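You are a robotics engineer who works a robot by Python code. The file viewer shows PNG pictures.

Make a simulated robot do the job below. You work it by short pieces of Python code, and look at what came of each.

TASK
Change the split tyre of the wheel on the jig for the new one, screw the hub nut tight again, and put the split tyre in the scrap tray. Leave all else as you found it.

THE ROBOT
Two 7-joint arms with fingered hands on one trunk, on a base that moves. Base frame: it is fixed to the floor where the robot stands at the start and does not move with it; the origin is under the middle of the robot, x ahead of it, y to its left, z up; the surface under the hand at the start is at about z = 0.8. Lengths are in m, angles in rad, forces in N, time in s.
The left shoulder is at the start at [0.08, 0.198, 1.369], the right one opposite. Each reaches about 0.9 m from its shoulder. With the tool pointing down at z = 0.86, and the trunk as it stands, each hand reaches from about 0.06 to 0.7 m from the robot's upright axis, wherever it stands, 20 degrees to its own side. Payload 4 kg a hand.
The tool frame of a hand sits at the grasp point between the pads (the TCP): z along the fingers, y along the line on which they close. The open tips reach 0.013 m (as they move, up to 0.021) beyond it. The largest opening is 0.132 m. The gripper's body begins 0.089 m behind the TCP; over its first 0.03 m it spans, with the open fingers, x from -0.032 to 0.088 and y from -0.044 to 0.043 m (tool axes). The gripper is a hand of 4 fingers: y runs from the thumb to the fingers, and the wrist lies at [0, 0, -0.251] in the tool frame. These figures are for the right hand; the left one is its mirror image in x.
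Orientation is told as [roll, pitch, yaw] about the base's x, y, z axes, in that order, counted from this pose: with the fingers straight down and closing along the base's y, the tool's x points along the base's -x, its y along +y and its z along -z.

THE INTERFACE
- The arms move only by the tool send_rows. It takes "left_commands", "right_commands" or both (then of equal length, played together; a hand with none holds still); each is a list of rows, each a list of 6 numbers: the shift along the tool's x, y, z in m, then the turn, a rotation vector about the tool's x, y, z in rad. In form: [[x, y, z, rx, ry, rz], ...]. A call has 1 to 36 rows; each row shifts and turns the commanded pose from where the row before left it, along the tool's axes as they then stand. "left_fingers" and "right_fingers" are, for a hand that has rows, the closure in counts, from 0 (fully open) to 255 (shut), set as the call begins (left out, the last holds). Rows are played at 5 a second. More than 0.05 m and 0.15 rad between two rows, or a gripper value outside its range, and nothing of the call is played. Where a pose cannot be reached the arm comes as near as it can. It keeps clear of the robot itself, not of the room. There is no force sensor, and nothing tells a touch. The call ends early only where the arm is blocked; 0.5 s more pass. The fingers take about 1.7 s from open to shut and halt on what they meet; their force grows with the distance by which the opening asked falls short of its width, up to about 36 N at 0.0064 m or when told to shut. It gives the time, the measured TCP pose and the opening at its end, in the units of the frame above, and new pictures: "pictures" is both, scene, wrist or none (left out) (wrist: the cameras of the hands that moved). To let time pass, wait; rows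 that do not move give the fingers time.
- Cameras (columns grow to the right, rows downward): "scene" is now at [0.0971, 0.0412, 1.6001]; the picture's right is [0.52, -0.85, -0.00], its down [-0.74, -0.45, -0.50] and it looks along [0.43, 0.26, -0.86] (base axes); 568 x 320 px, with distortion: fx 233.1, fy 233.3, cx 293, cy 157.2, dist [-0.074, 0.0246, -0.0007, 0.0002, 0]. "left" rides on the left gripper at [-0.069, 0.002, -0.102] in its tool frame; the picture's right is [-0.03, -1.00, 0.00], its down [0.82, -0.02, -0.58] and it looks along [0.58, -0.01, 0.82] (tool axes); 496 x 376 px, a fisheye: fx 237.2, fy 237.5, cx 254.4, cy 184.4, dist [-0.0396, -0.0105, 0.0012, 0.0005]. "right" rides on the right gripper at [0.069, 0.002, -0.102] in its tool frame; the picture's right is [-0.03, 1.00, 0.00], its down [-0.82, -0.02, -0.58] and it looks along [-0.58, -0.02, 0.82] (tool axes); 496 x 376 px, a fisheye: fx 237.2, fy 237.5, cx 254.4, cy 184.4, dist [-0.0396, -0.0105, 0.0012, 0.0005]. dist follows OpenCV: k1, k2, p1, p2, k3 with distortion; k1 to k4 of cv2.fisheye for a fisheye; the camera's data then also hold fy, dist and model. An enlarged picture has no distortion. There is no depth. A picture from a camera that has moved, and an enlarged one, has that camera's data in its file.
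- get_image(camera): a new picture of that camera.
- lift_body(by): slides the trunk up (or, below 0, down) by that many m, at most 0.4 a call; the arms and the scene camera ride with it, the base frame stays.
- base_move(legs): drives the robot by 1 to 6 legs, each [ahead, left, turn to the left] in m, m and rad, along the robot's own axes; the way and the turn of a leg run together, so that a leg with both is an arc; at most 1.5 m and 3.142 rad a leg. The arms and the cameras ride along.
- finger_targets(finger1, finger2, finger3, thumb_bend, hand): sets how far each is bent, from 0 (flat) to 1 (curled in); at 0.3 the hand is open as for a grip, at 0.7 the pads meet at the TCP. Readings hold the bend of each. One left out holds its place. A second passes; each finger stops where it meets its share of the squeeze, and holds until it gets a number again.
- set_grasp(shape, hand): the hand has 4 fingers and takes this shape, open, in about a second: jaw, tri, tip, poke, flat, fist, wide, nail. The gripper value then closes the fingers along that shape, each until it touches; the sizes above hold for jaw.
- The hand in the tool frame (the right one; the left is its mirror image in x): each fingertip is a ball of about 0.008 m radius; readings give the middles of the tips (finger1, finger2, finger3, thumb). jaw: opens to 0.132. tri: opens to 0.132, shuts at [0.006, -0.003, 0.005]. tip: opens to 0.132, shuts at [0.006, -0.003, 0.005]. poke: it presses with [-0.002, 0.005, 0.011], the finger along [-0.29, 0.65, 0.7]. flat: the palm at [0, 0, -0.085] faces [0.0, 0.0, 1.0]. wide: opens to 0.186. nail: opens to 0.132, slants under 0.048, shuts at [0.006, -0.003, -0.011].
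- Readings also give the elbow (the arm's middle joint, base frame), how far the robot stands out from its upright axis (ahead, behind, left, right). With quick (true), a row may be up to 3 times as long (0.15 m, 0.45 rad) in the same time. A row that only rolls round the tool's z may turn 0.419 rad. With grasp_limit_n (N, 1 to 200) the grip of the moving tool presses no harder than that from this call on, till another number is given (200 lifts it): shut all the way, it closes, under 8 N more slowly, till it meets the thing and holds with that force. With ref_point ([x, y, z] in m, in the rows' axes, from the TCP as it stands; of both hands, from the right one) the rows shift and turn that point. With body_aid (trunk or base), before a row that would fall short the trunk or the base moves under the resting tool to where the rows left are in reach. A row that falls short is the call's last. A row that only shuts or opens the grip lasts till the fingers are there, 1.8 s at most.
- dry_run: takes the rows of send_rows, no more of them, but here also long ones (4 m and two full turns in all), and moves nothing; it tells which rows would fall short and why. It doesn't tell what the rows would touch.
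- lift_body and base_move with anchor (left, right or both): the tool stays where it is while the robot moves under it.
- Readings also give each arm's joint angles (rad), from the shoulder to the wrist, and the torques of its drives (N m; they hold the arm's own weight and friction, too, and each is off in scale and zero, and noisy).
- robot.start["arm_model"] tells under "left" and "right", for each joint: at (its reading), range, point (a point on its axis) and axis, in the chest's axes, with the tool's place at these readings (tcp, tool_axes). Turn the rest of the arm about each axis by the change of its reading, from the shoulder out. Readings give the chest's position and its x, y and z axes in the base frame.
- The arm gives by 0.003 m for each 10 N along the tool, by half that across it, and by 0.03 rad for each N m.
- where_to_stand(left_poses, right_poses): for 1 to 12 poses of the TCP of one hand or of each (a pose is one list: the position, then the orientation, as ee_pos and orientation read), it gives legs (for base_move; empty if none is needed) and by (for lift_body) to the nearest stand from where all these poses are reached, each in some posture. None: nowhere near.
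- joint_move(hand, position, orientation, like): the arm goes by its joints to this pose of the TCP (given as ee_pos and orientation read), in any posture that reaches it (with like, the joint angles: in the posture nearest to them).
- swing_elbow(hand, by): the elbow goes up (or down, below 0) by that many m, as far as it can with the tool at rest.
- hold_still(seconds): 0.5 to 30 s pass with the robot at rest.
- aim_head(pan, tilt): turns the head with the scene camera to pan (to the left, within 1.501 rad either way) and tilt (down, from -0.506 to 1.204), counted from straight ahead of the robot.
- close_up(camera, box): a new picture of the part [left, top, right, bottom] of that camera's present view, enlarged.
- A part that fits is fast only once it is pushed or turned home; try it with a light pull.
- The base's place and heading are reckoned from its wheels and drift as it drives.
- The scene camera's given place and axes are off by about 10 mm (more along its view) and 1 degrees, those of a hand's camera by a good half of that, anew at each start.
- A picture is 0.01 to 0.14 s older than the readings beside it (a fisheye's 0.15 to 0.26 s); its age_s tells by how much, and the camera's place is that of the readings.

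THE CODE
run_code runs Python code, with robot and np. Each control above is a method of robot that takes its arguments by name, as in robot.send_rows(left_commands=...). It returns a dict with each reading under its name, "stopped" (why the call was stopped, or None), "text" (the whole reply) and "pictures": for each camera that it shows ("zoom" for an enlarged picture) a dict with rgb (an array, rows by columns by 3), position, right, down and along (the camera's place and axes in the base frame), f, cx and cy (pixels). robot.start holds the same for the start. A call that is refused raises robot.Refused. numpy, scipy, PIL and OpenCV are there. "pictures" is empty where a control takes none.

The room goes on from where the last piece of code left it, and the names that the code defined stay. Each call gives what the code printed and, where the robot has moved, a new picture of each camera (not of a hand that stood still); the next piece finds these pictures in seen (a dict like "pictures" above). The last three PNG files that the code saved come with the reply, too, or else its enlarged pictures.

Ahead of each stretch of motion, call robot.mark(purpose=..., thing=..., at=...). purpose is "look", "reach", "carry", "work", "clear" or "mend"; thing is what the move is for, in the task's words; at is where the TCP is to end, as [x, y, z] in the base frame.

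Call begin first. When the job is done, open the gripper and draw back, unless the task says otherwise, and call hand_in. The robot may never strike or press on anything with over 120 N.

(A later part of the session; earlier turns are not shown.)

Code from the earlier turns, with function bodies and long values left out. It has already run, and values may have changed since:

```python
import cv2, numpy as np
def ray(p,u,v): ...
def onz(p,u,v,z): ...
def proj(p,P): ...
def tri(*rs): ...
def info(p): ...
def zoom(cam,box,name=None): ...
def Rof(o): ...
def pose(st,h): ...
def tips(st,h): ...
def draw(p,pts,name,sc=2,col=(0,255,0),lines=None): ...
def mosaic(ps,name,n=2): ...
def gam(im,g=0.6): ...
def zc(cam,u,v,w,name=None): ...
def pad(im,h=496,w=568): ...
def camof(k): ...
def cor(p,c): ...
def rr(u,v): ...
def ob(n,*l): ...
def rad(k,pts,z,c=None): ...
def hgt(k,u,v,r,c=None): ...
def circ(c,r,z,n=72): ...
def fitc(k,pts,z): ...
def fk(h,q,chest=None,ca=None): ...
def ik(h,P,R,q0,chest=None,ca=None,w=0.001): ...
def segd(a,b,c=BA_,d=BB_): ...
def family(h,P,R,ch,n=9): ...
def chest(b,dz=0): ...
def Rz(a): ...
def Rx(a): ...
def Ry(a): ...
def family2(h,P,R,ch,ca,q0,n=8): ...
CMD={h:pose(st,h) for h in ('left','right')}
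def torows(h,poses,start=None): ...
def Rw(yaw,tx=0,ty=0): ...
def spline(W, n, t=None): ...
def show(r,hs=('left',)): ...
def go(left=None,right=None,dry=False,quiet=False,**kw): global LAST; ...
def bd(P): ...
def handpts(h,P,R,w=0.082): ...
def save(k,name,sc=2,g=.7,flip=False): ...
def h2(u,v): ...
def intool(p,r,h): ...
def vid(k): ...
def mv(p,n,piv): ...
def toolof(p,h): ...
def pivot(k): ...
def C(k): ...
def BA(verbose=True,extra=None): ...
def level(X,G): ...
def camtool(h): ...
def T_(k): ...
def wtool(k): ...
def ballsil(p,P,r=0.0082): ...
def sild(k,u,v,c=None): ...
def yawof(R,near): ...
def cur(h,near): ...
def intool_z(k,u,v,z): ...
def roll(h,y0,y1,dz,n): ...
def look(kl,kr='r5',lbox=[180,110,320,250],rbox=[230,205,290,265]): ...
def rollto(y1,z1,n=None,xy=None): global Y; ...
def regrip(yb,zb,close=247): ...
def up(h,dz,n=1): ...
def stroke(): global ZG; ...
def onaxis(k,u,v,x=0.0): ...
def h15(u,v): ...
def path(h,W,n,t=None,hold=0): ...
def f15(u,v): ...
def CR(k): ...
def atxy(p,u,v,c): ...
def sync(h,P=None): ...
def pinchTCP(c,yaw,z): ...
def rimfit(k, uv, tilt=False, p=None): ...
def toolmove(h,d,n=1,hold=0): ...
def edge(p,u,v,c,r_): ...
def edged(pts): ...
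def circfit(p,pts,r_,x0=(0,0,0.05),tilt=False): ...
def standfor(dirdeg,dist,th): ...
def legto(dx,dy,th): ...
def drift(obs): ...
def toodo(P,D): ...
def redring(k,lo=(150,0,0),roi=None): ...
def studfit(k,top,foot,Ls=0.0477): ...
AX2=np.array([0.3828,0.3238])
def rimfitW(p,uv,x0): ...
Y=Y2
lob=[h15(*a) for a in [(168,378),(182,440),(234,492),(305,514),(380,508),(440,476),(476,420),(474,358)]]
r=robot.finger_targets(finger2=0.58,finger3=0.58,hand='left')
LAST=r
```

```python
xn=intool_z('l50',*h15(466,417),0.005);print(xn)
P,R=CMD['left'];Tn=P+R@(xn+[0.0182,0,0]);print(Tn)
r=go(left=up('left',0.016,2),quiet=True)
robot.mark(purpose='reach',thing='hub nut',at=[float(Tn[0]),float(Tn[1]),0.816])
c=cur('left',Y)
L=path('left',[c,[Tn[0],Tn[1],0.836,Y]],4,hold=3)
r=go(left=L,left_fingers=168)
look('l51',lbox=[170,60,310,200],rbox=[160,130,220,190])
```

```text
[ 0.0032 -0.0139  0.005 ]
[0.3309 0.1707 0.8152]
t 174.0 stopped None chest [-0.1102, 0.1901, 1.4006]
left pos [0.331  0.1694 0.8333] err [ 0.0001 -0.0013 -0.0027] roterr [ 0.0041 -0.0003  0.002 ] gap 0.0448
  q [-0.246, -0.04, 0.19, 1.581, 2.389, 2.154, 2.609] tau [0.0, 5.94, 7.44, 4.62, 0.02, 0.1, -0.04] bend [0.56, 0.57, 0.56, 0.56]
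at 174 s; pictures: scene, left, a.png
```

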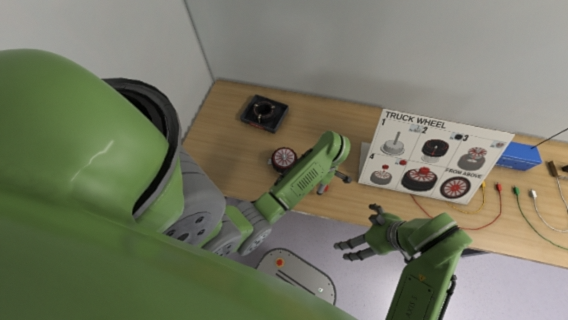

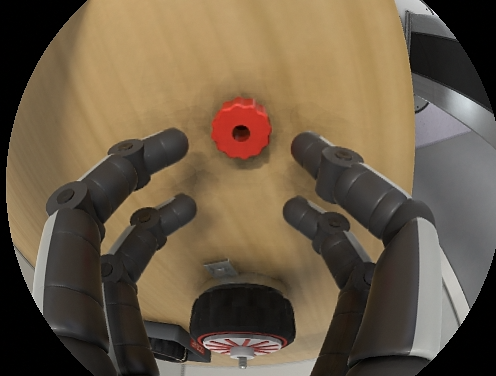

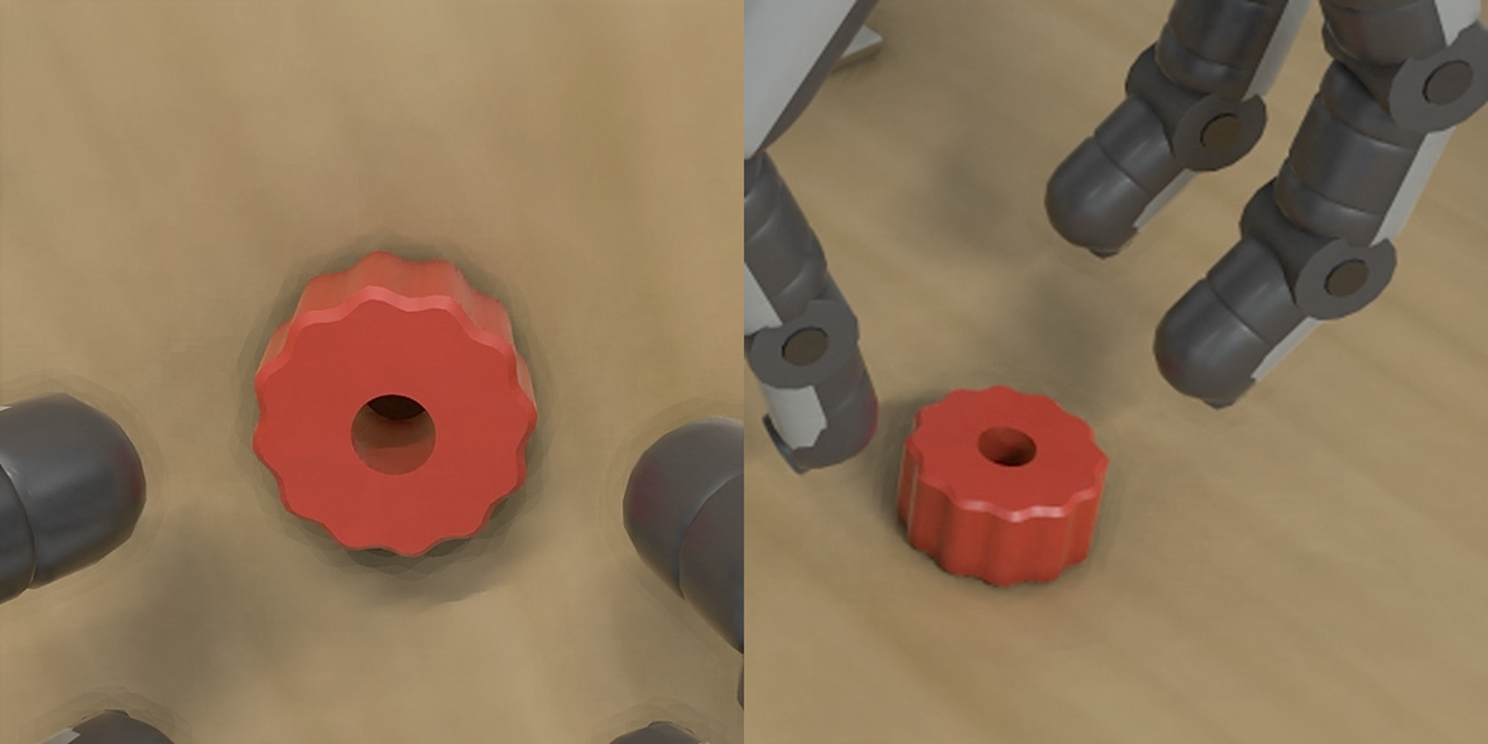

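```python
l3p=[h2(*a) for a in [(203,555),(231,628),(307,698),(420,729),(525,703),(606,645),(639,575)]]
for r_ in (0.0145,0.0147,0.015):
    lob=[h15(*a) for a in [(254,383),(253,444),(280,502),(340,547),(412,556),(477,530),(524,478),(537,415)]]
    print(r_,circfit(T_('l3'),l3p,r_,(0,0,0))[0],circfit(T_('l51'),lob,r_,(0,0,0))[0])
Pn=tri(ray(C('r5'),*f15(1007,446)),ray(C('l51'),*h15(393,434)));P,R=wtool('l51');print(Pn,R.T@(Pn[0]-P))
```

```text
0.0145 [-0.001   0.0002 -0.0021] [-0.0486 -0.004  -0.0864]
0.0147 [-0.0001  0.0003 -0.001 ] [-0.0484 -0.004  -0.0864]
0.015 [0.0011 0.0004 0.0008] [-0.0481 -0.004  -0.0864]
(array([0.3246, 0.1518, 0.816 ]), [0.00014739167190084938, 0.00014739167190094634]) [-0.0197 -0.0003  0.0173]
at 174 s; pictures: none, as the robot has not moved
```

```python
xn=circfit(T_('l51'),lob,0.0147,(-0.019,0,0.018))[0];print(xn)
xn=(xn+np.array([-0.0197,-0.0003,0.0173]))/2 if abs(xn[2]-0.0173)<0.004 else np.array([-0.0197,-0.0003,0.0173])
r=go(left=toolmove('left',[xn[0]+0.0182,xn[1],xn[2]+0.0003],5,hold=2),left_fingers=176)
look('l52',lbox=[170,60,310,200],rbox=[160,130,220,190])
```

```text
[-0.0195 -0.0003  0.0184]
t 175.5 stopped None chest [-0.1103, 0.1901, 1.4006]
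left pos [0.33   0.1697 0.8177] err [-0.0001  0.0003 -0.0002] roterr [ 0.0041 -0.0003  0.002 ] gap 0.0406
  q [-0.251, -0.03, 0.161, 1.555, 2.431, 2.082, 2.655] tau [0.84, 5.25, 7.3, 5.1, 0.12, -0.05, -0.06] bend [0.58, 0.58, 0.58, 0.58]
at 176 s; pictures: scene, left, a.png
```

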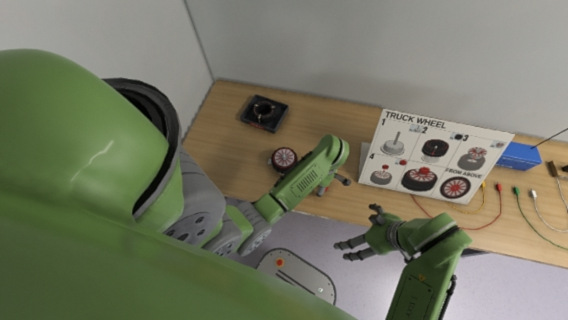

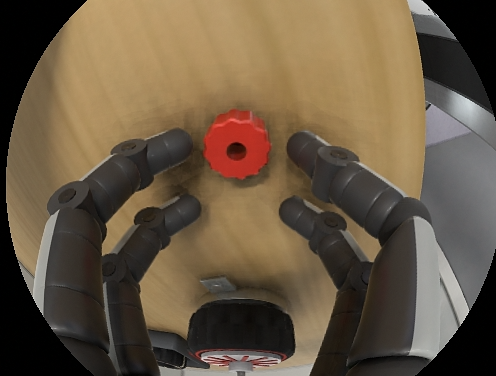

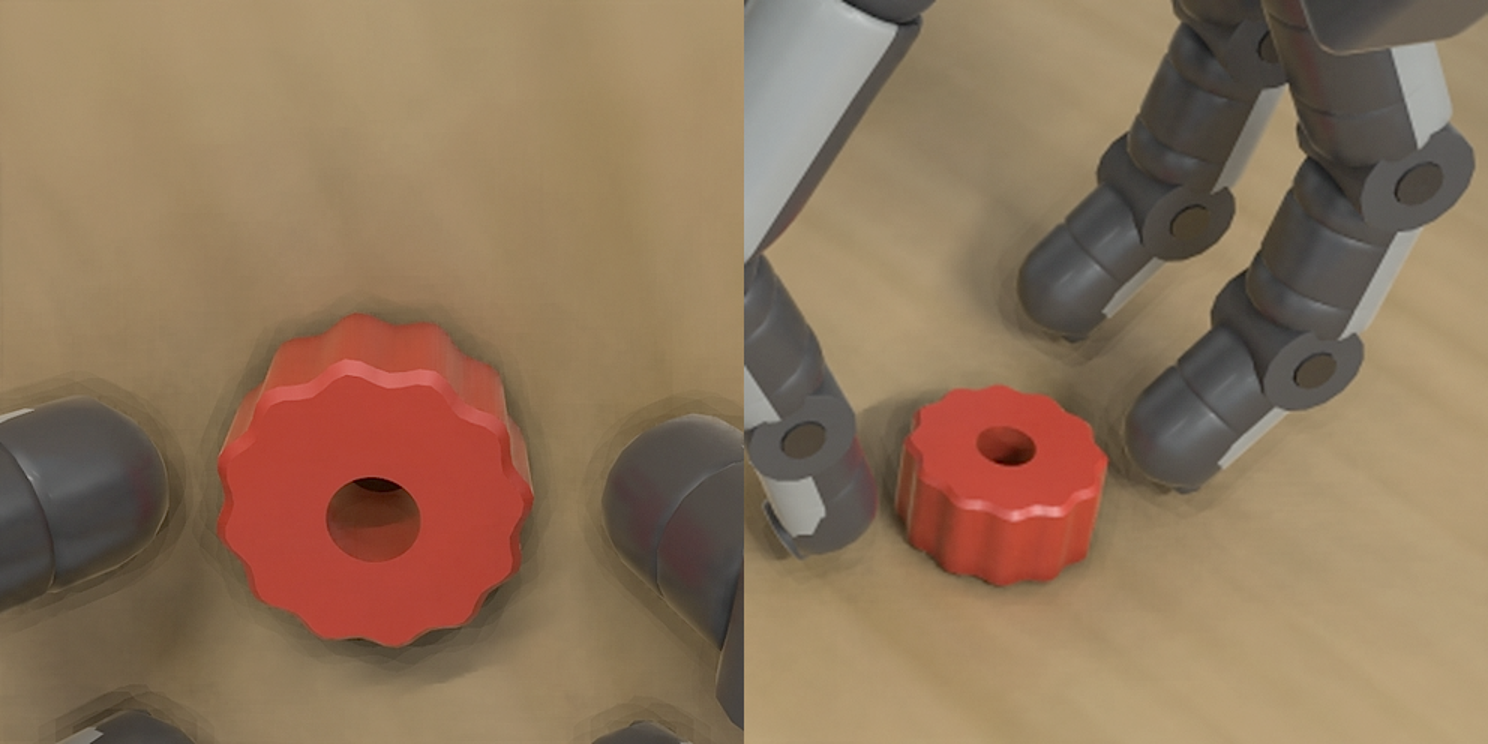

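```python
lob=[h15(*a) for a in [(219,463),(219,530),(249,594),(319,639),(397,648),(470,620),(520,565),(534,498)]]
xn=circfit(T_('l52'),lob,0.0147,(-0.019,0,0.003))[0];print(xn)
d=[float(np.clip(xn[0]+0.0182,-.002,.002)),float(xn[1]),float(np.clip(xn[2]-0.001,0,0.0022))];print(d)
r=go(left=toolmove('left',d,1,hold=1))
r=go(left=[CMD['left']],left_fingers=212,grasp_limit_n=16);print(r['left_fingertips'])
robot.mark(purpose='carry',thing='hub nut',at=[float(v) for v in pinchTCP(AX2,-1.2,0.893)])
r=go(left=up('left',0.016,3)+up('left',0.016,1));print(r['left_fingertips'])
look('l53',lbox=[170,60,310,200],rbox=[160,135,220,195])
```

```text
[-0.0173  0.0009  0.0032]
[0.0008928447650037238, 0.0008679205494469431, 0.0022]
t 176.0 stopped None chest [-0.1102, 0.1902, 1.4006]
left pos [0.3303 0.1694 0.8148] err [-0.0009 -0.0006 -0.0009] roterr [ 0.0041 -0.0003  0.002 ] gap 0.0406
  q [-0.248, -0.026, 0.155, 1.55, 2.438, 2.07, 2.658] tau [0.27, 5.6, 7.26, 4.89, 0.11, -0.09, 0.03] bend [0.58, 0.58, 0.58, 0.58]
t 177.5 stopped None chest [-0.1102, 0.1902, 1.4006]
left pos [0.3303 0.1693 0.8149] err [-0.0009 -0.0007 -0.0008] roterr [ 0.0041 -0.0003  0.002 ] gap 0.0208
  q [-0.248, -0.026, 0.155, 1.55, 2.438, 2.07, 2.66] tau [0.29, 5.56, 7.38, 4.86, 0.07, 0.06, -0.05] bend [0.62, 0.71, 0.71, 0.63]
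[[-0.0184, 0.0209, 0.0048], [0.0173, 0.0071, 0.0021], [0.0182, -0.0076, 0.0005], [-0.0178, -0.0191, 0.0052]]
t 178.8 stopped None chest [-0.1103, 0.1902, 1.4006]
left pos [0.3306 0.1698 0.8322] err [-0.0006 -0.0002  0.0005] roterr [ 0.0041 -0.0003  0.002 ] gap 0.0225
  q [-0.246, -0.042, 0.188, 1.581, 2.395, 2.145, 2.615] tau [0.13, 5.83, 7.34, 4.54, 0.08, 0.02, -0.03] bend [0.62, 0.68, 0.67, 0.63]
[[-0.0184, 0.0209, 0.0048], [0.0179, 0.0131, 0.0023], [0.0177, -0.0146, 0.0027], [-0.0175, -0.0201, 0.005]]
at 179 s; pictures: scene, left, a.png
```

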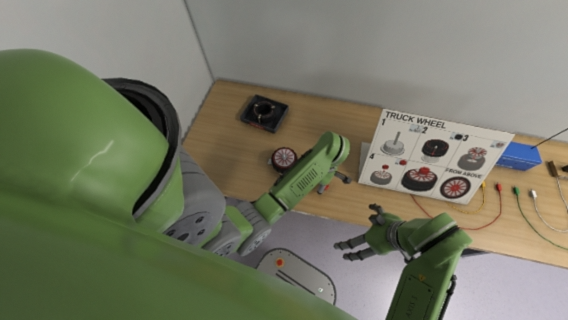

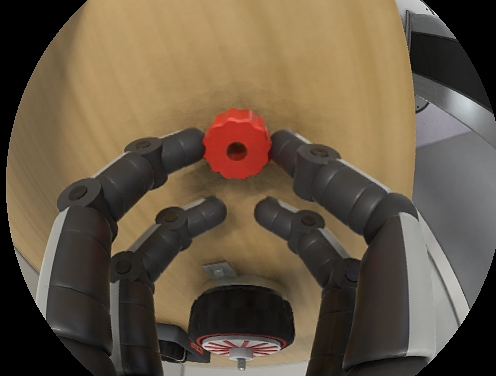

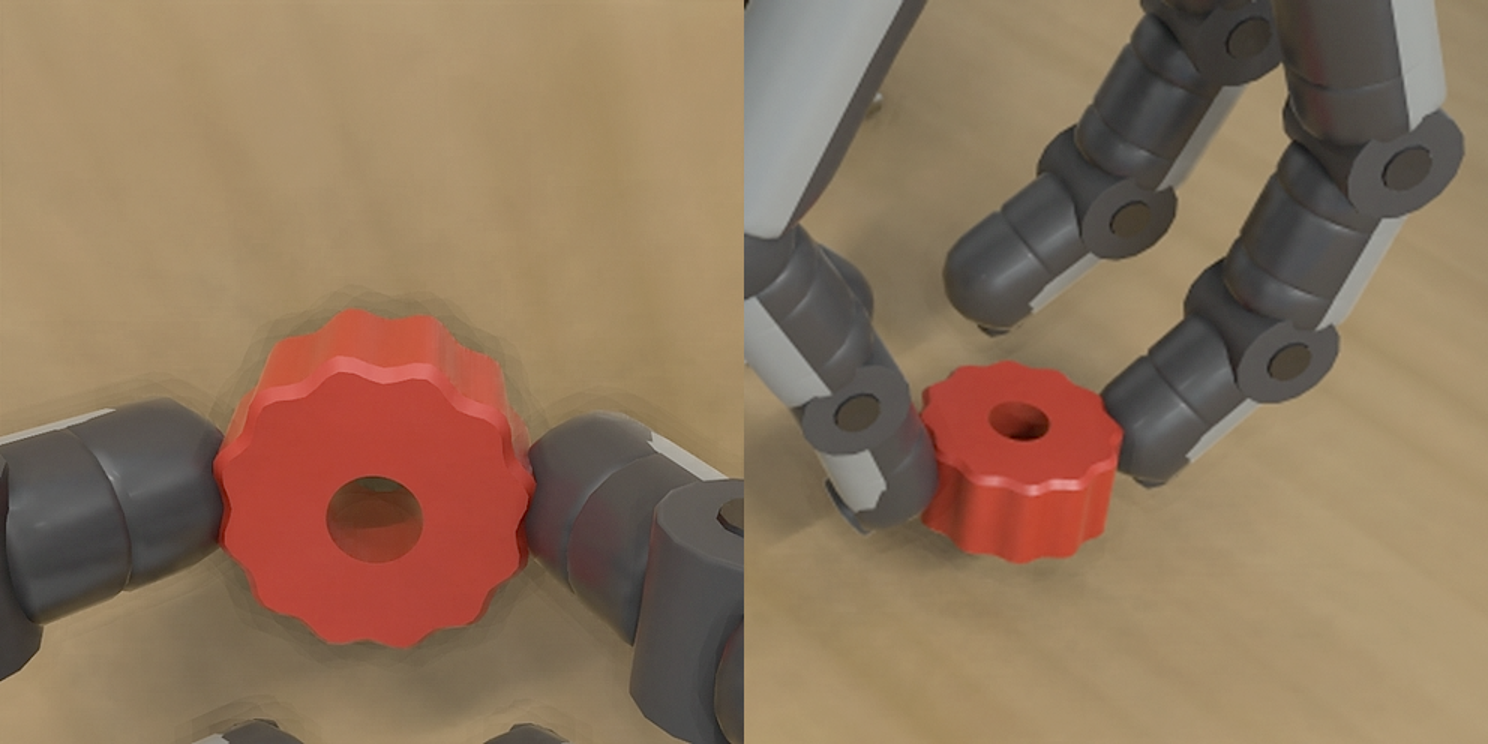

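```python
lob=[h15(*a) for a in [(213,465),(217,535),(248,600),(322,642),(403,648),(476,618),(524,558),(535,490)]]
xn=circfit(T_('l53'),lob,0.0147,(-0.019,0,0.003),tilt=True)[0];print(xn,circfit(T_('l53'),lob,0.0147,(-0.019,0,0.003))[0])
xn=circfit(T_('l53'),lob,0.0147,(-0.019,0,0.003))[0]
AX3=np.array([0.3822,0.3240]);Y2=-1.15
T=np.r_[AX3-(Rw(Y2)@[xn[0],xn[1],0])[:2],0.907]
c=cur('left',Y)
L=path('left',[c,[0.337,0.195,0.88,-1.8],[0.357,0.28,0.915,-1.45],[T[0]-0.001,T[1]-0.004,0.915,Y2-0.03],[*T,Y2]],13,t=[0,3.5,7.5,11,13],hold=3)
r=go(left=L);Y=Y2;print(r['left_fingertips'])
look('l54',lbox=[160,50,320,210],rbox=[205,200,255,250])
```

```text
[-0.0185  0.0007  0.0017  0.044   0.0685] [-0.0183  0.0009  0.0015]
t 182.5 stopped None chest [-0.1112, 0.1917, 1.399]
left pos [0.3757 0.3403 0.908 ] err [0.0018 0.     0.001 ] roterr [0.0028 0.0035 0.003 ] gap 0.0225
  q [0.251, -0.112, 0.358, 1.709, 2.101, 2.564, 2.574] tau [0.15, 5.52, 7.85, 4.72, 0.1, 0.05, -0.06] bend [0.62, 0.67, 0.66, 0.63]
[[-0.018, 0.0219, 0.0049], [0.0179, 0.0141, 0.0042], [0.0176, -0.0148, 0.0041], [-0.0175, -0.0201, 0.005]]
at 183 s; pictures: scene, left, a.png
```

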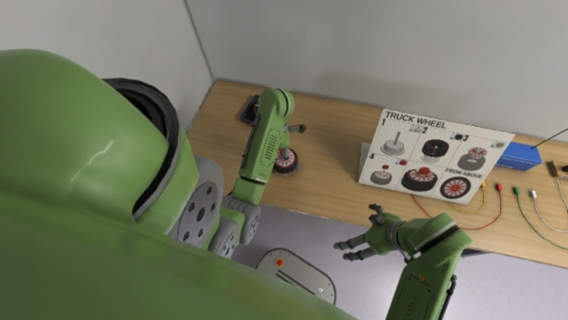

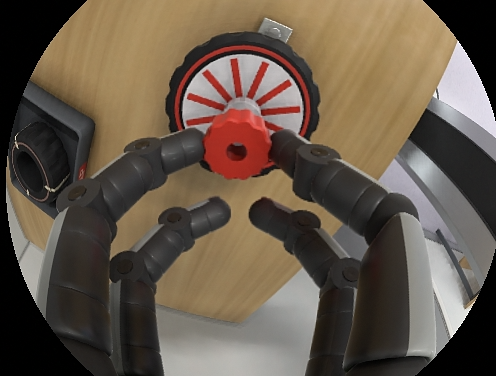

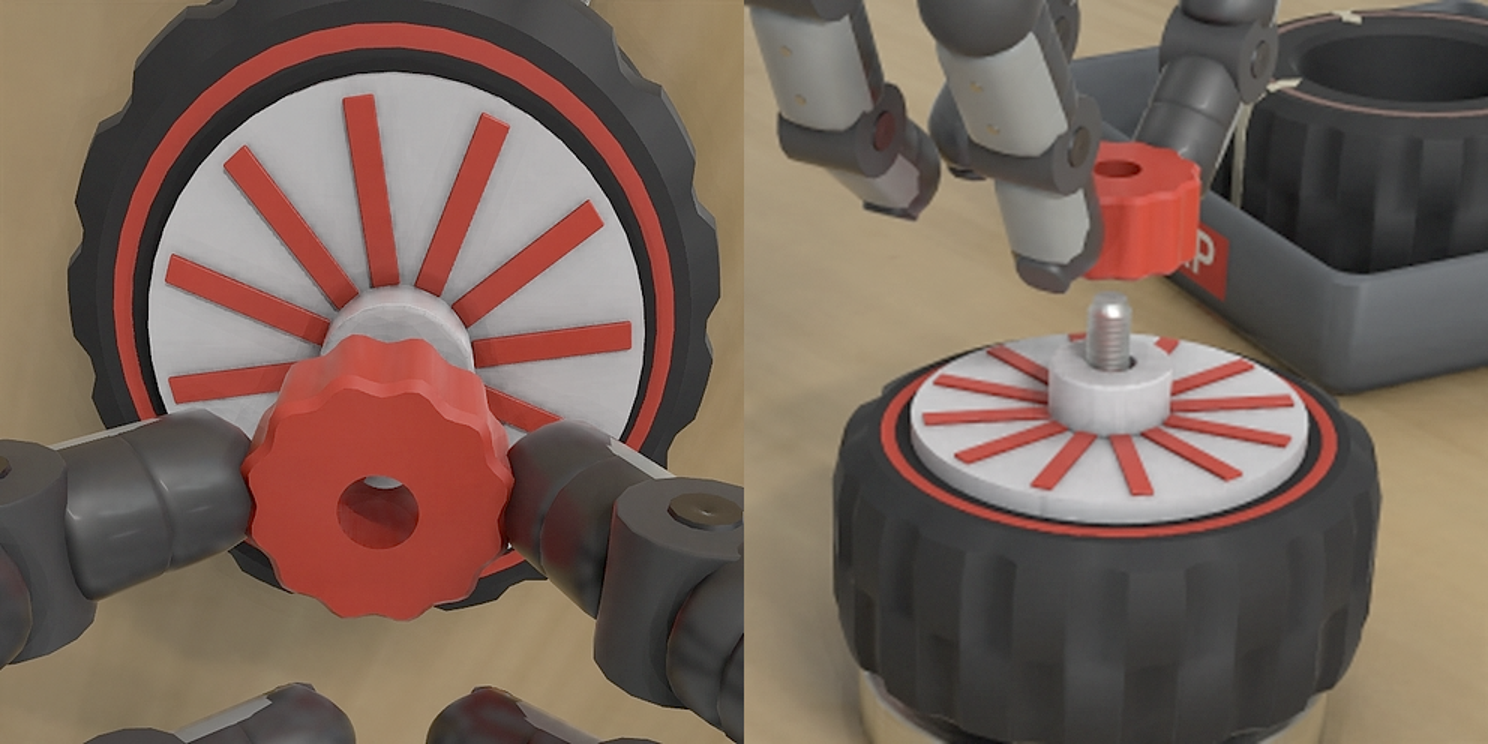

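```python
uv={0:(497,117),1:(597,211),2:(631,334),8:(171,390),9:(169,268),10:(234,153),11:(358,96)}
uv={i:h15(*a) for i,a in uv.items()}
x,e=rimfit('l54',uv);print('rim',x,e)
lob=[h15(*a) for a in [(241,468),(250,532),(279,585),(343,616),(413,619),(475,588),(510,535),(513,470)]]
xn=circfit(T_('l54'),lob,0.0147,(-0.019,0,0.003))[0];print('nut top',xn,intool_z('l54',*h15(378,512),xn[2]-0.0007))
# tilt from the lobe edges: lower ends of the lobes nearest the camera
p=T_('l54')
for top,bot in [((347,379),(353,335)),((411,383),(418,339))]:
    A=intool_z('l54',*h15(*top),xn[2]);B=intool_z('l54',*h15(*bot),xn[2]+0.0135);print('lobe',A,B-A)
p=C('r5');a=atxy(p,*f15(1119,168),AX3);b=atxy(p,*f15(1109,298),AX3);print('side nut-stud',a,b,Rw(Y).T@(a-b))
```

```text
rim [-0.0196  0.0002  0.0454 -2.7685] 0.46534150208119457
nut top [-0.0186  0.0007  0.0008] [-0.0185  0.0007  0.0001]
lobe [-0.0325  0.0036  0.0008] [-0.0002  0.0005  0.0135]
lobe [-0.0323 -0.0026  0.0008] [-0.0002 -0.0004  0.0135]
side nut-stud [0.3833 0.3231 0.9075] [0.3828 0.3236 0.8837] [-0.0006  0.0003 -0.0238]
at 183 s; pictures: none, as the robot has not moved
```

```python
P,R=CMD['left']
L=[(P+R@np.array([-0.0003,-0.0007,dz]),R) for dz in (0.003,0.006,0.008,0.010,0.012,0.014,0.016,0.016)]
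r=go(left=L);print(r['left_fingertips'])
look('l55',lbox=[160,50,320,210],rbox=[205,200,255,250])
```

```text
t 184.6 stopped None chest [-0.1114, 0.192, 1.399]
left pos [0.374  0.3394 0.8918] err [ 0.0006 -0.0003  0.0008] roterr [0.0028 0.0035 0.003 ] gap 0.0211
  q [0.248, -0.098, 0.298, 1.712, 2.175, 2.471, 2.651] tau [-0.1, 4.41, 7.06, 4.26, 0.27, 0.5, -0.12] bend [0.62, 0.7, 0.7, 0.63]
[[-0.0182, 0.0214, 0.0047], [0.0173, 0.0096, 0.002], [0.0181, -0.0108, 0.0019], [-0.0181, -0.0195, 0.0052]]
at 185 s; pictures: scene, left, a.png
```

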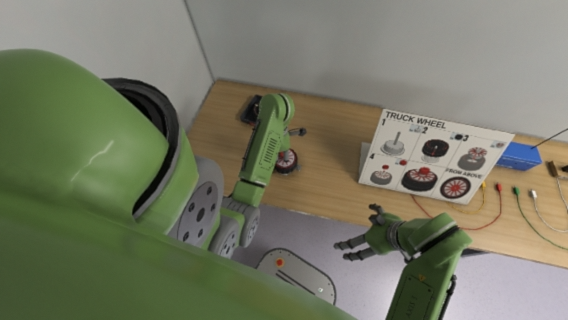

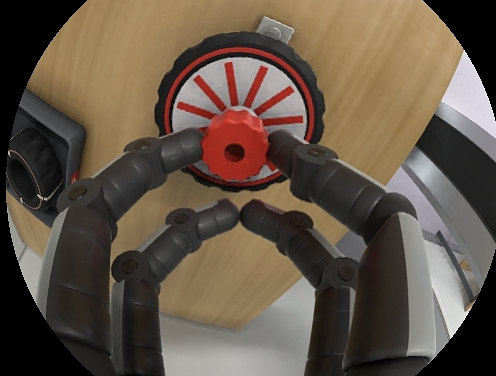

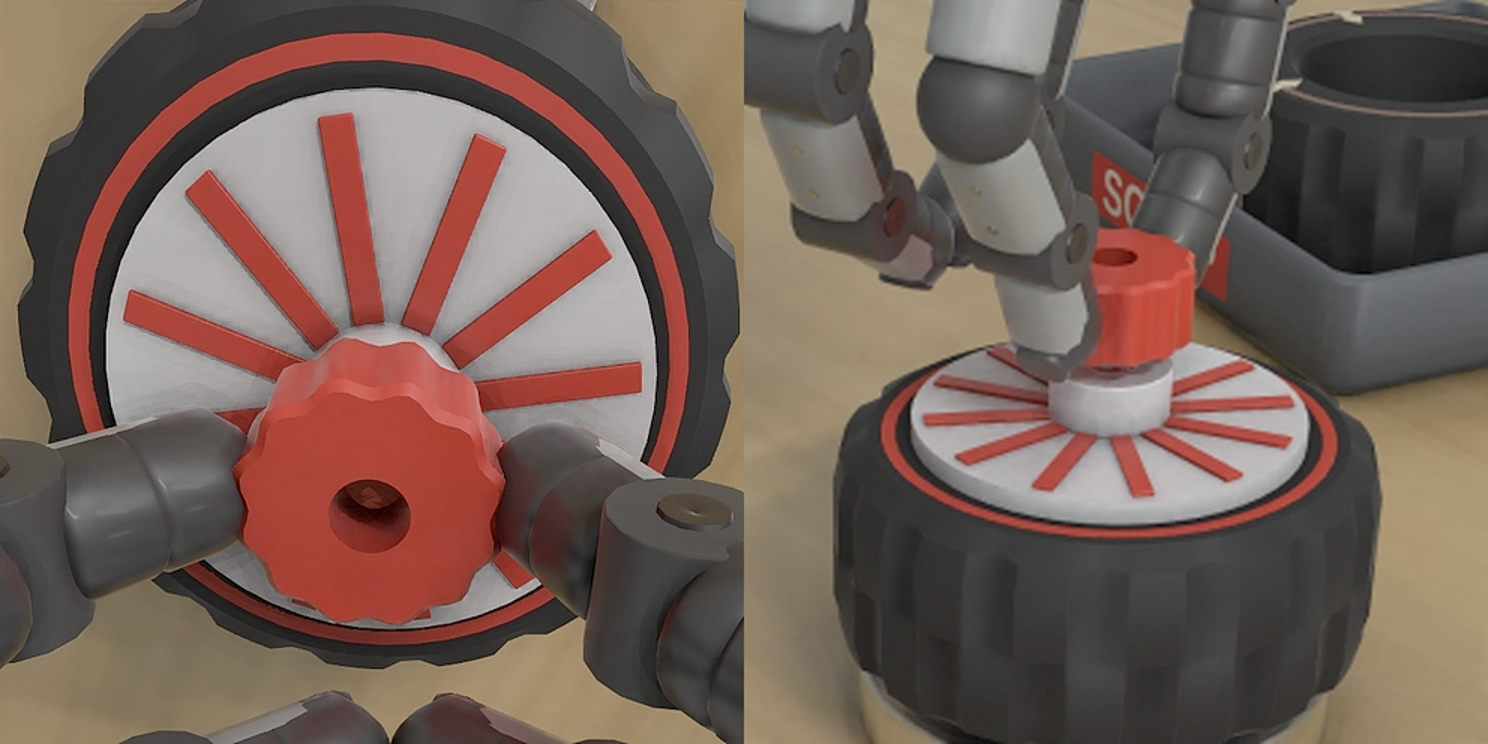

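```python
uv={0:(490,139),1:(603,244),2:(641,377),9:(126,305),10:(197,180),11:(336,115)}
uv={i:h15(*a) for i,a in uv.items()}
x,e=rimfit('l55',uv);print('rim',x,e)
lob=[h15(*a) for a in [(232,470),(240,535),(270,590),(335,621),(405,623),(466,592),(502,538),(504,475)]]
xn=circfit(T_('l55'),lob,0.0147,(-0.019,0,0.003))[0];print('nut top',xn)
ref=np.array([(x[0]+0.0004+xn[0])/2,(x[1]-0.00025+xn[1])/2,0.]);print(ref)
def orbit(ang,dz,ref,n):
    global LAST,Y
    # ang>0: clockwise seen from above
    r=robot.send_rows(left_commands=[[0,0,dz/n,0,0,ang/n]]*n+[[0]*6],ref_point=[float(v) for v in ref]);LAST=r
    P,R=CMD['left'];R2=R@Rz(ang);CMD['left']=(P+R@ref+R@[0,0,dz]-R2@ref,R2);Y-=ang
    show(r);return r
robot.mark(purpose='work',thing='hub nut',at=[float(AX3[0]),float(AX3[1]),0.889])
try: r=orbit(2.6,0.0012,ref,7)
except robot.Refused as e: print('refused',e)
print(r['left_fingertips'])
look('l56',lbox=[160,50,320,210],rbox=[205,200,255,250])
```

```text
rim [-0.0188  0.0016  0.0295  3.5147] 0.4880331907575528
nut top [-0.0183  0.0017  0.0004]
[-0.0183  0.0015  0.    ]
refused row 1 steps farther than a row can; nothing moved
[[-0.0182, 0.0214, 0.0047], [0.0173, 0.0096, 0.002], [0.0181, -0.0108, 0.0019], [-0.0181, -0.0195, 0.0052]]
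at 185 s; pictures: scene, a.png
```

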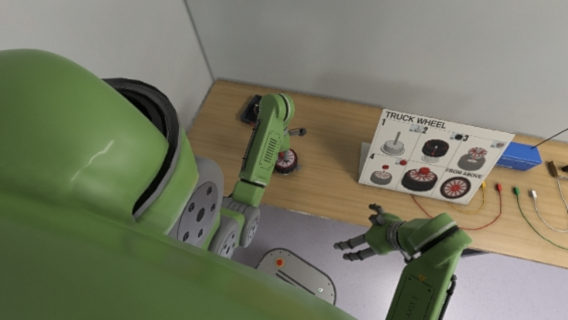

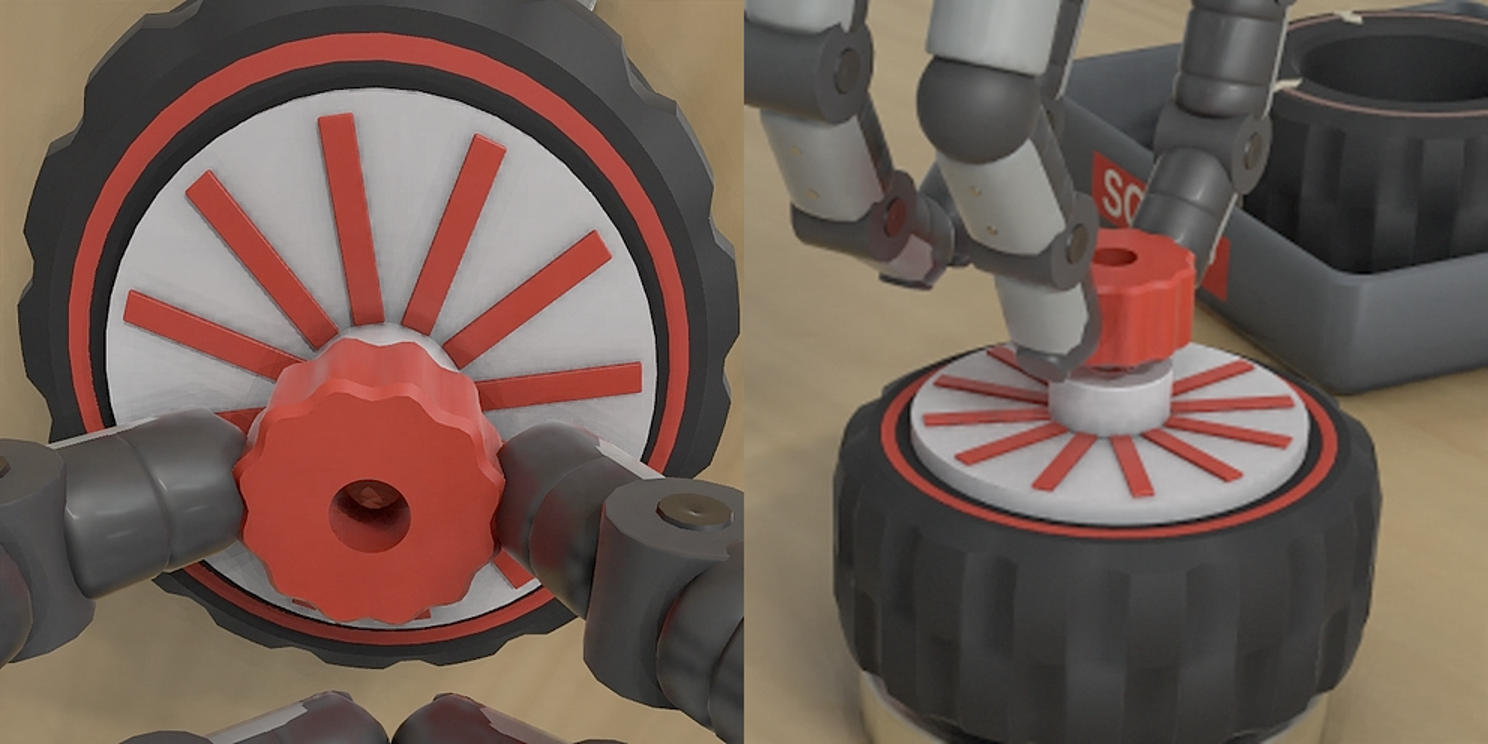

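```python
r=orbit(5.2,0.0016,ref,35)
print(r['left_fingertips'])
look('l56',lbox=[160,50,320,210],rbox=[205,200,255,250])
```

```text
t 192.3 stopped None chest [-0.1123, 0.1919, 1.4004]
left pos [0.3643 0.3222 0.8913] err [ 0.0004 -0.0011  0.0019] roterr [0.0022 0.0039 0.0078] gap 0.0236
  q [0.199, -0.456, 0.948, 1.276, 2.353, 2.217, -2.32] tau [-0.24, 5.16, 9.33, 5.06, 0.38, -0.05, -0.05] bend [0.61, 0.65, 0.65, 0.63]
[[-0.0179, 0.0232, 0.0051], [0.0182, 0.017, 0.0053], [0.018, -0.0174, 0.0047], [-0.0181, -0.0195, 0.0052]]
at 192 s; pictures: scene, left, a.png
```

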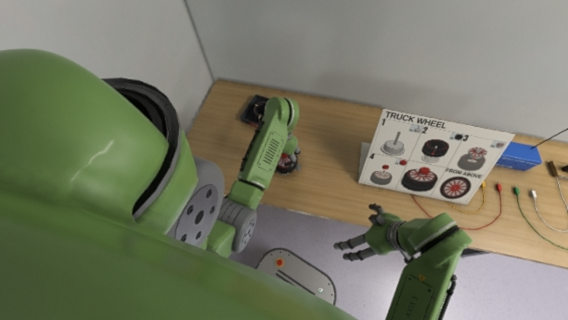

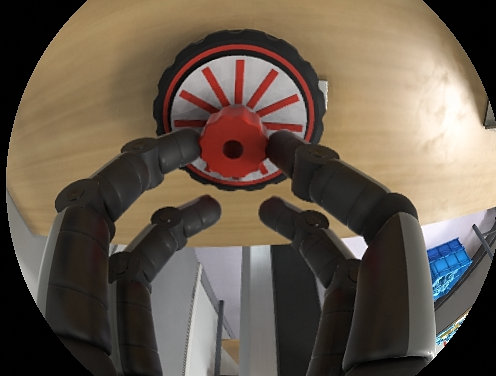

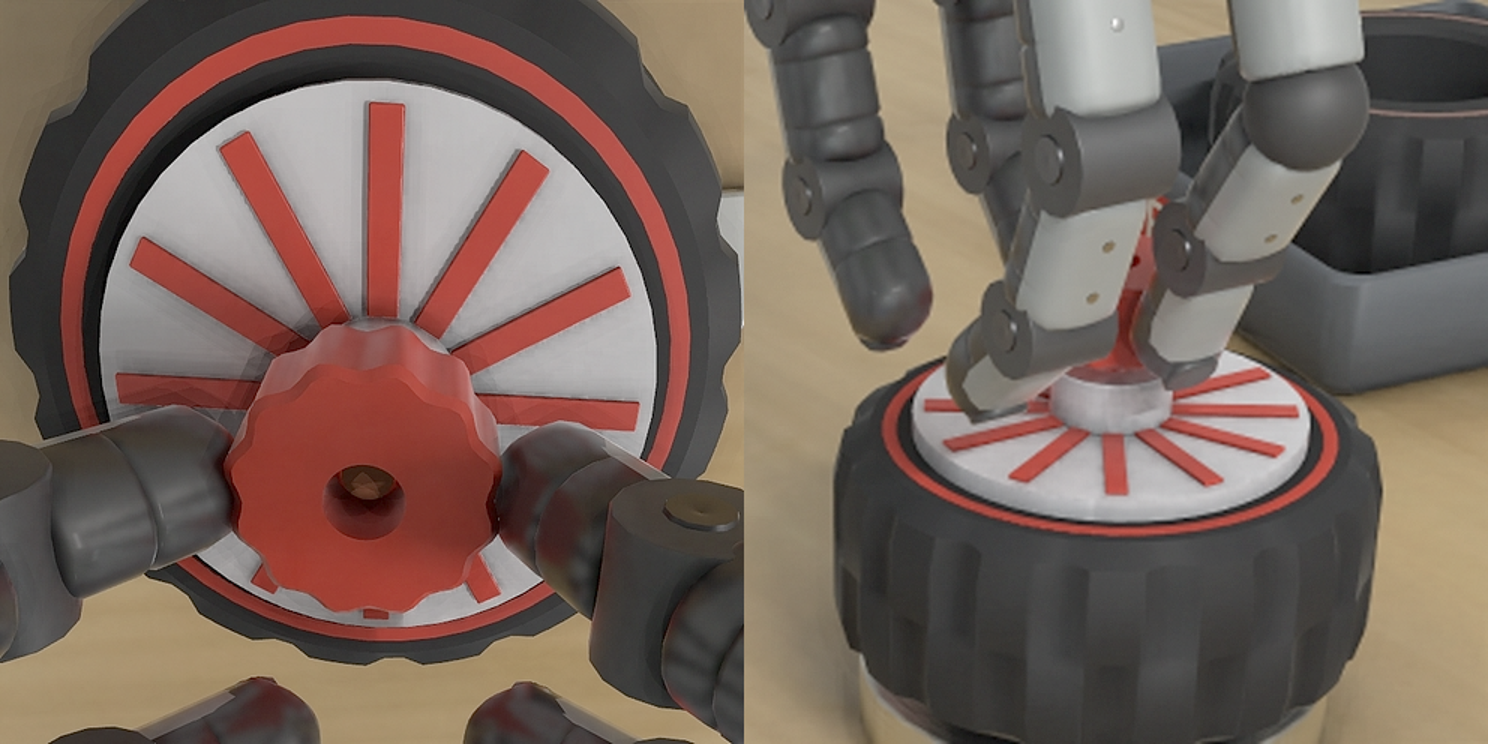

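```python
uv={0:(387,103),1:(536,159),2:(626,281),3:(639,416),9:(117,388),10:(137,250),11:(233,139),5:(489,598),6:(376,617)}
uv={i:h15(*a) for i,a in uv.items()}
x,e=rimfit('l56',uv);print('rim',x,e)
lob=[h15(*a) for a in [(224,465),(234,530),(269,582),(332,611),(401,611),(463,580),(498,525),(499,460)]]
xn=circfit(T_('l56'),lob,0.0147,(-0.019,0,0.003))[0];print('nut top',xn,'over spokes',x[2]-xn[2])
r=go(left=[CMD['left']],left_fingers=172,quiet=True)
r=go(left=toolmove('left',[xn[0]+0.0003,xn[1]-0.0003,xn[2]+0.0005],3),quiet=True)
r=go(left=rollto(-0.95,CMD['left'][0][2])+[],left_fingers=195,quiet=True)
r=go(left=[CMD['left']]*2)
look('l57',rbox=[205,200,255,250])
```

```text
rim [-0.0199  0.0019  0.0285 -3.1122] 0.44274420350608057
nut top [-0.0199  0.0023  0.0003] over spokes 0.028198853928635758
t 198.4 stopped None chest [-0.1117, 0.1903, 1.4013]
left pos [0.3836 0.3251 0.8896] err [0.     0.0011 0.001 ] roterr [0.0021 0.004  0.003 ] gap 0.0309
  q [0.208, -0.037, 0.236, 1.71, 2.185, 2.459, 2.901] tau [0.31, 5.55, 7.96, 4.78, 0.06, 0.0, -0.11] bend [0.61, 0.61, 0.61, 0.61]
at 198 s; pictures: scene, left, a.png
```

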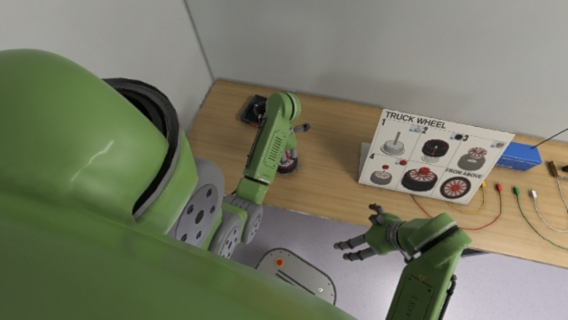

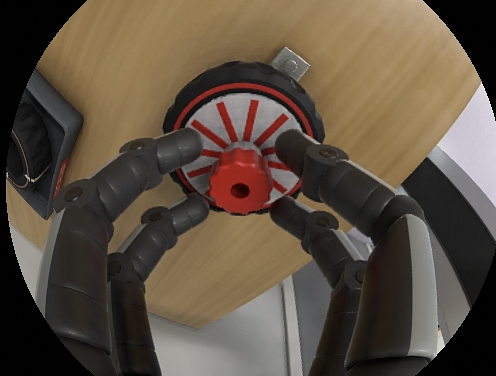

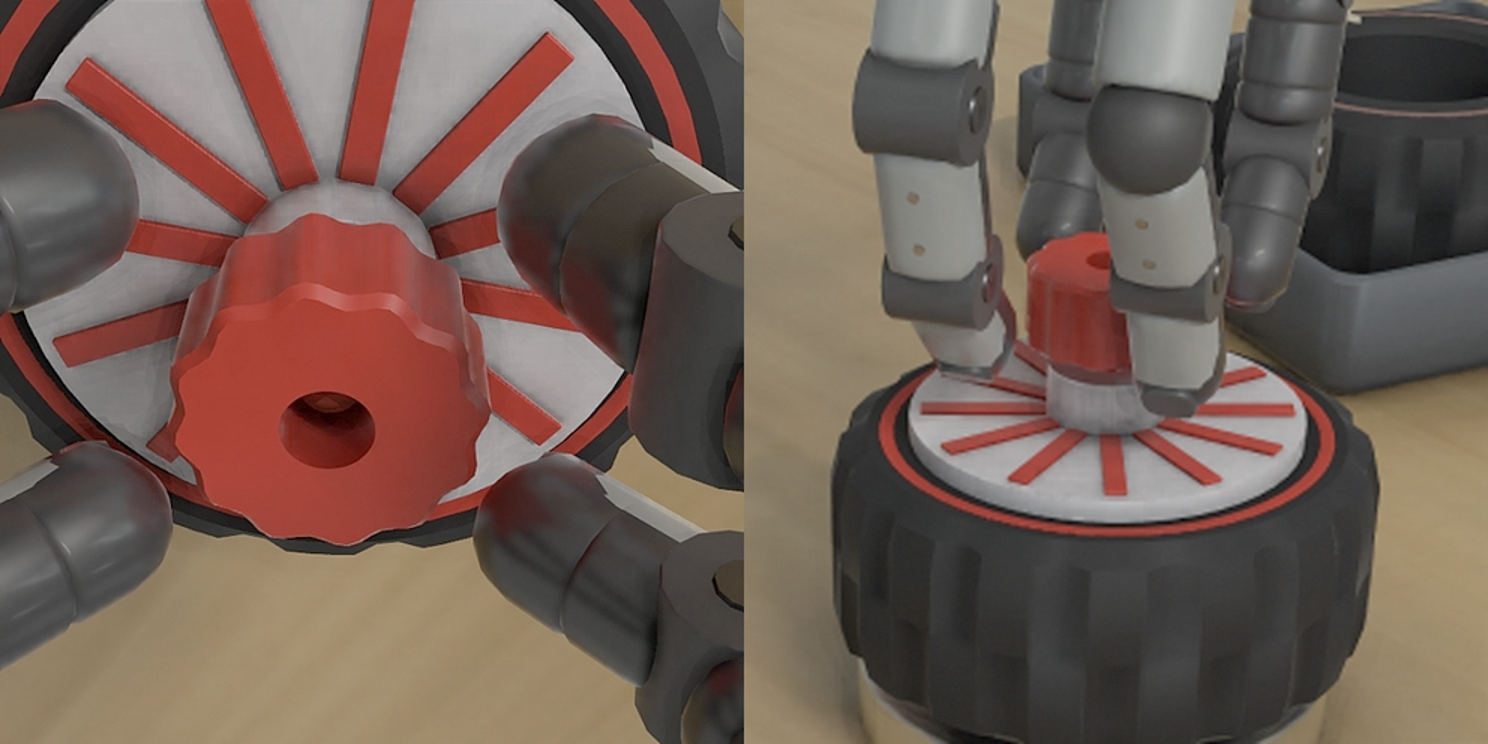

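```python
ZG=CMD['left'][0][2]
r=go(left=[CMD['left']],left_fingers=247,grasp_limit_n=25,quiet=True);print(r['left_fingertips'])
r=go(left=rollto(-6.7,ZG-0.0016)+[],quiet=True);r=go(left=[CMD['left']]);print(r['left_fingertips'])
look('l58',rbox=[205,200,255,250])
```

```text
[[-0.0173, 0.0049, 0.0016], [0.0172, 0.0049, 0.0021], [0.0185, -0.0077, 0.0026], [-0.0198, -0.0016, 0.0009]]
t 203.7 stopped None chest [-0.1116, 0.1915, 1.4044]
left pos [0.3834 0.3238 0.8898] err [-0.0002 -0.0002  0.0028] roterr [0.0017 0.0014 0.0008] gap 0.0035
  q [0.209, -0.382, 0.93, 1.201, 2.377, 2.176, -2.66] tau [-0.33, 5.32, 8.96, 4.9, 0.34, -0.01, -0.03] bend [0.7, 0.7, 0.7, 0.69]
[[-0.0182, 0.0079, 0.0042], [0.0179, 0.0085, 0.0048], [0.0176, -0.0095, 0.0056], [-0.0188, -0.0074, 0.0043]]
at 204 s; pictures: scene, left, a.png
```

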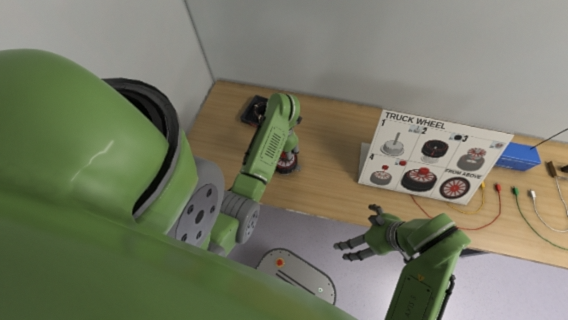

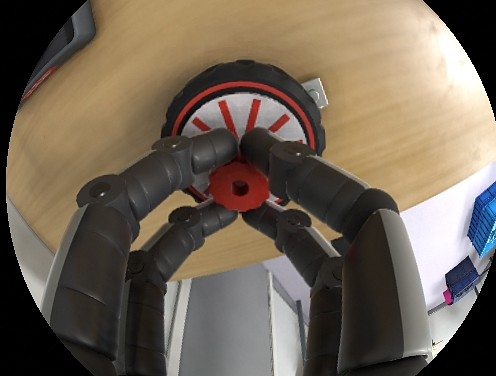

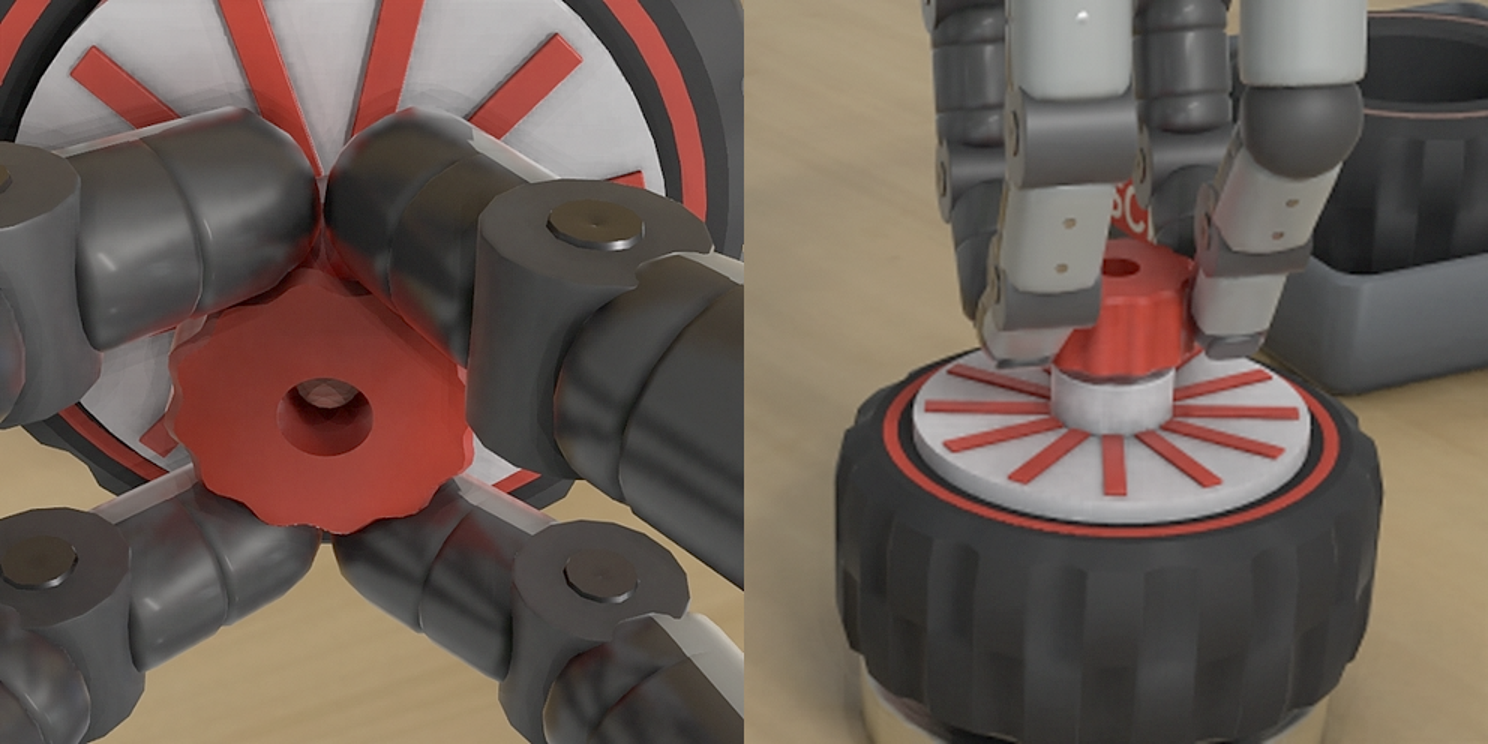

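```python
def screw(zshift,ang=5.75,dz=-0.0011,close=247,y0=-0.95):
    z=CMD['left'][0][2]+zshift
    r=go(left=[CMD['left']]+rollto(y0,z),left_fingers=200,quiet=True)
    if r['stopped']: return r
    r=go(left=[CMD['left']],left_fingers=close,quiet=True)
    L=rollto(y0-ang,z+dz)
    r=go(left=L+[L[-1]]);print(r['left_fingertips']);return r
r=screw(-0.002)
look('l59',rbox=[205,200,255,250])
```

```text
t 212.8 stopped None chest [-0.1112, 0.1915, 1.4032]
left pos [0.3828 0.3248 0.8864] err [-0.0008  0.0008  0.0025] roterr [-0.0027  0.0012 -0.0002] gap 0.0034
  q [0.211, -0.368, 0.899, 1.218, 2.382, 2.176, -2.663] tau [0.13, 5.26, 9.42, 5.14, 0.29, -0.38, -0.1] bend [0.69, 0.7, 0.7, 0.69]
[[-0.0181, 0.0083, 0.0052], [0.018, 0.0076, 0.0053], [0.0174, -0.0082, 0.0044], [-0.0192, -0.0082, 0.005]]
at 213 s; pictures: scene, a.png
```

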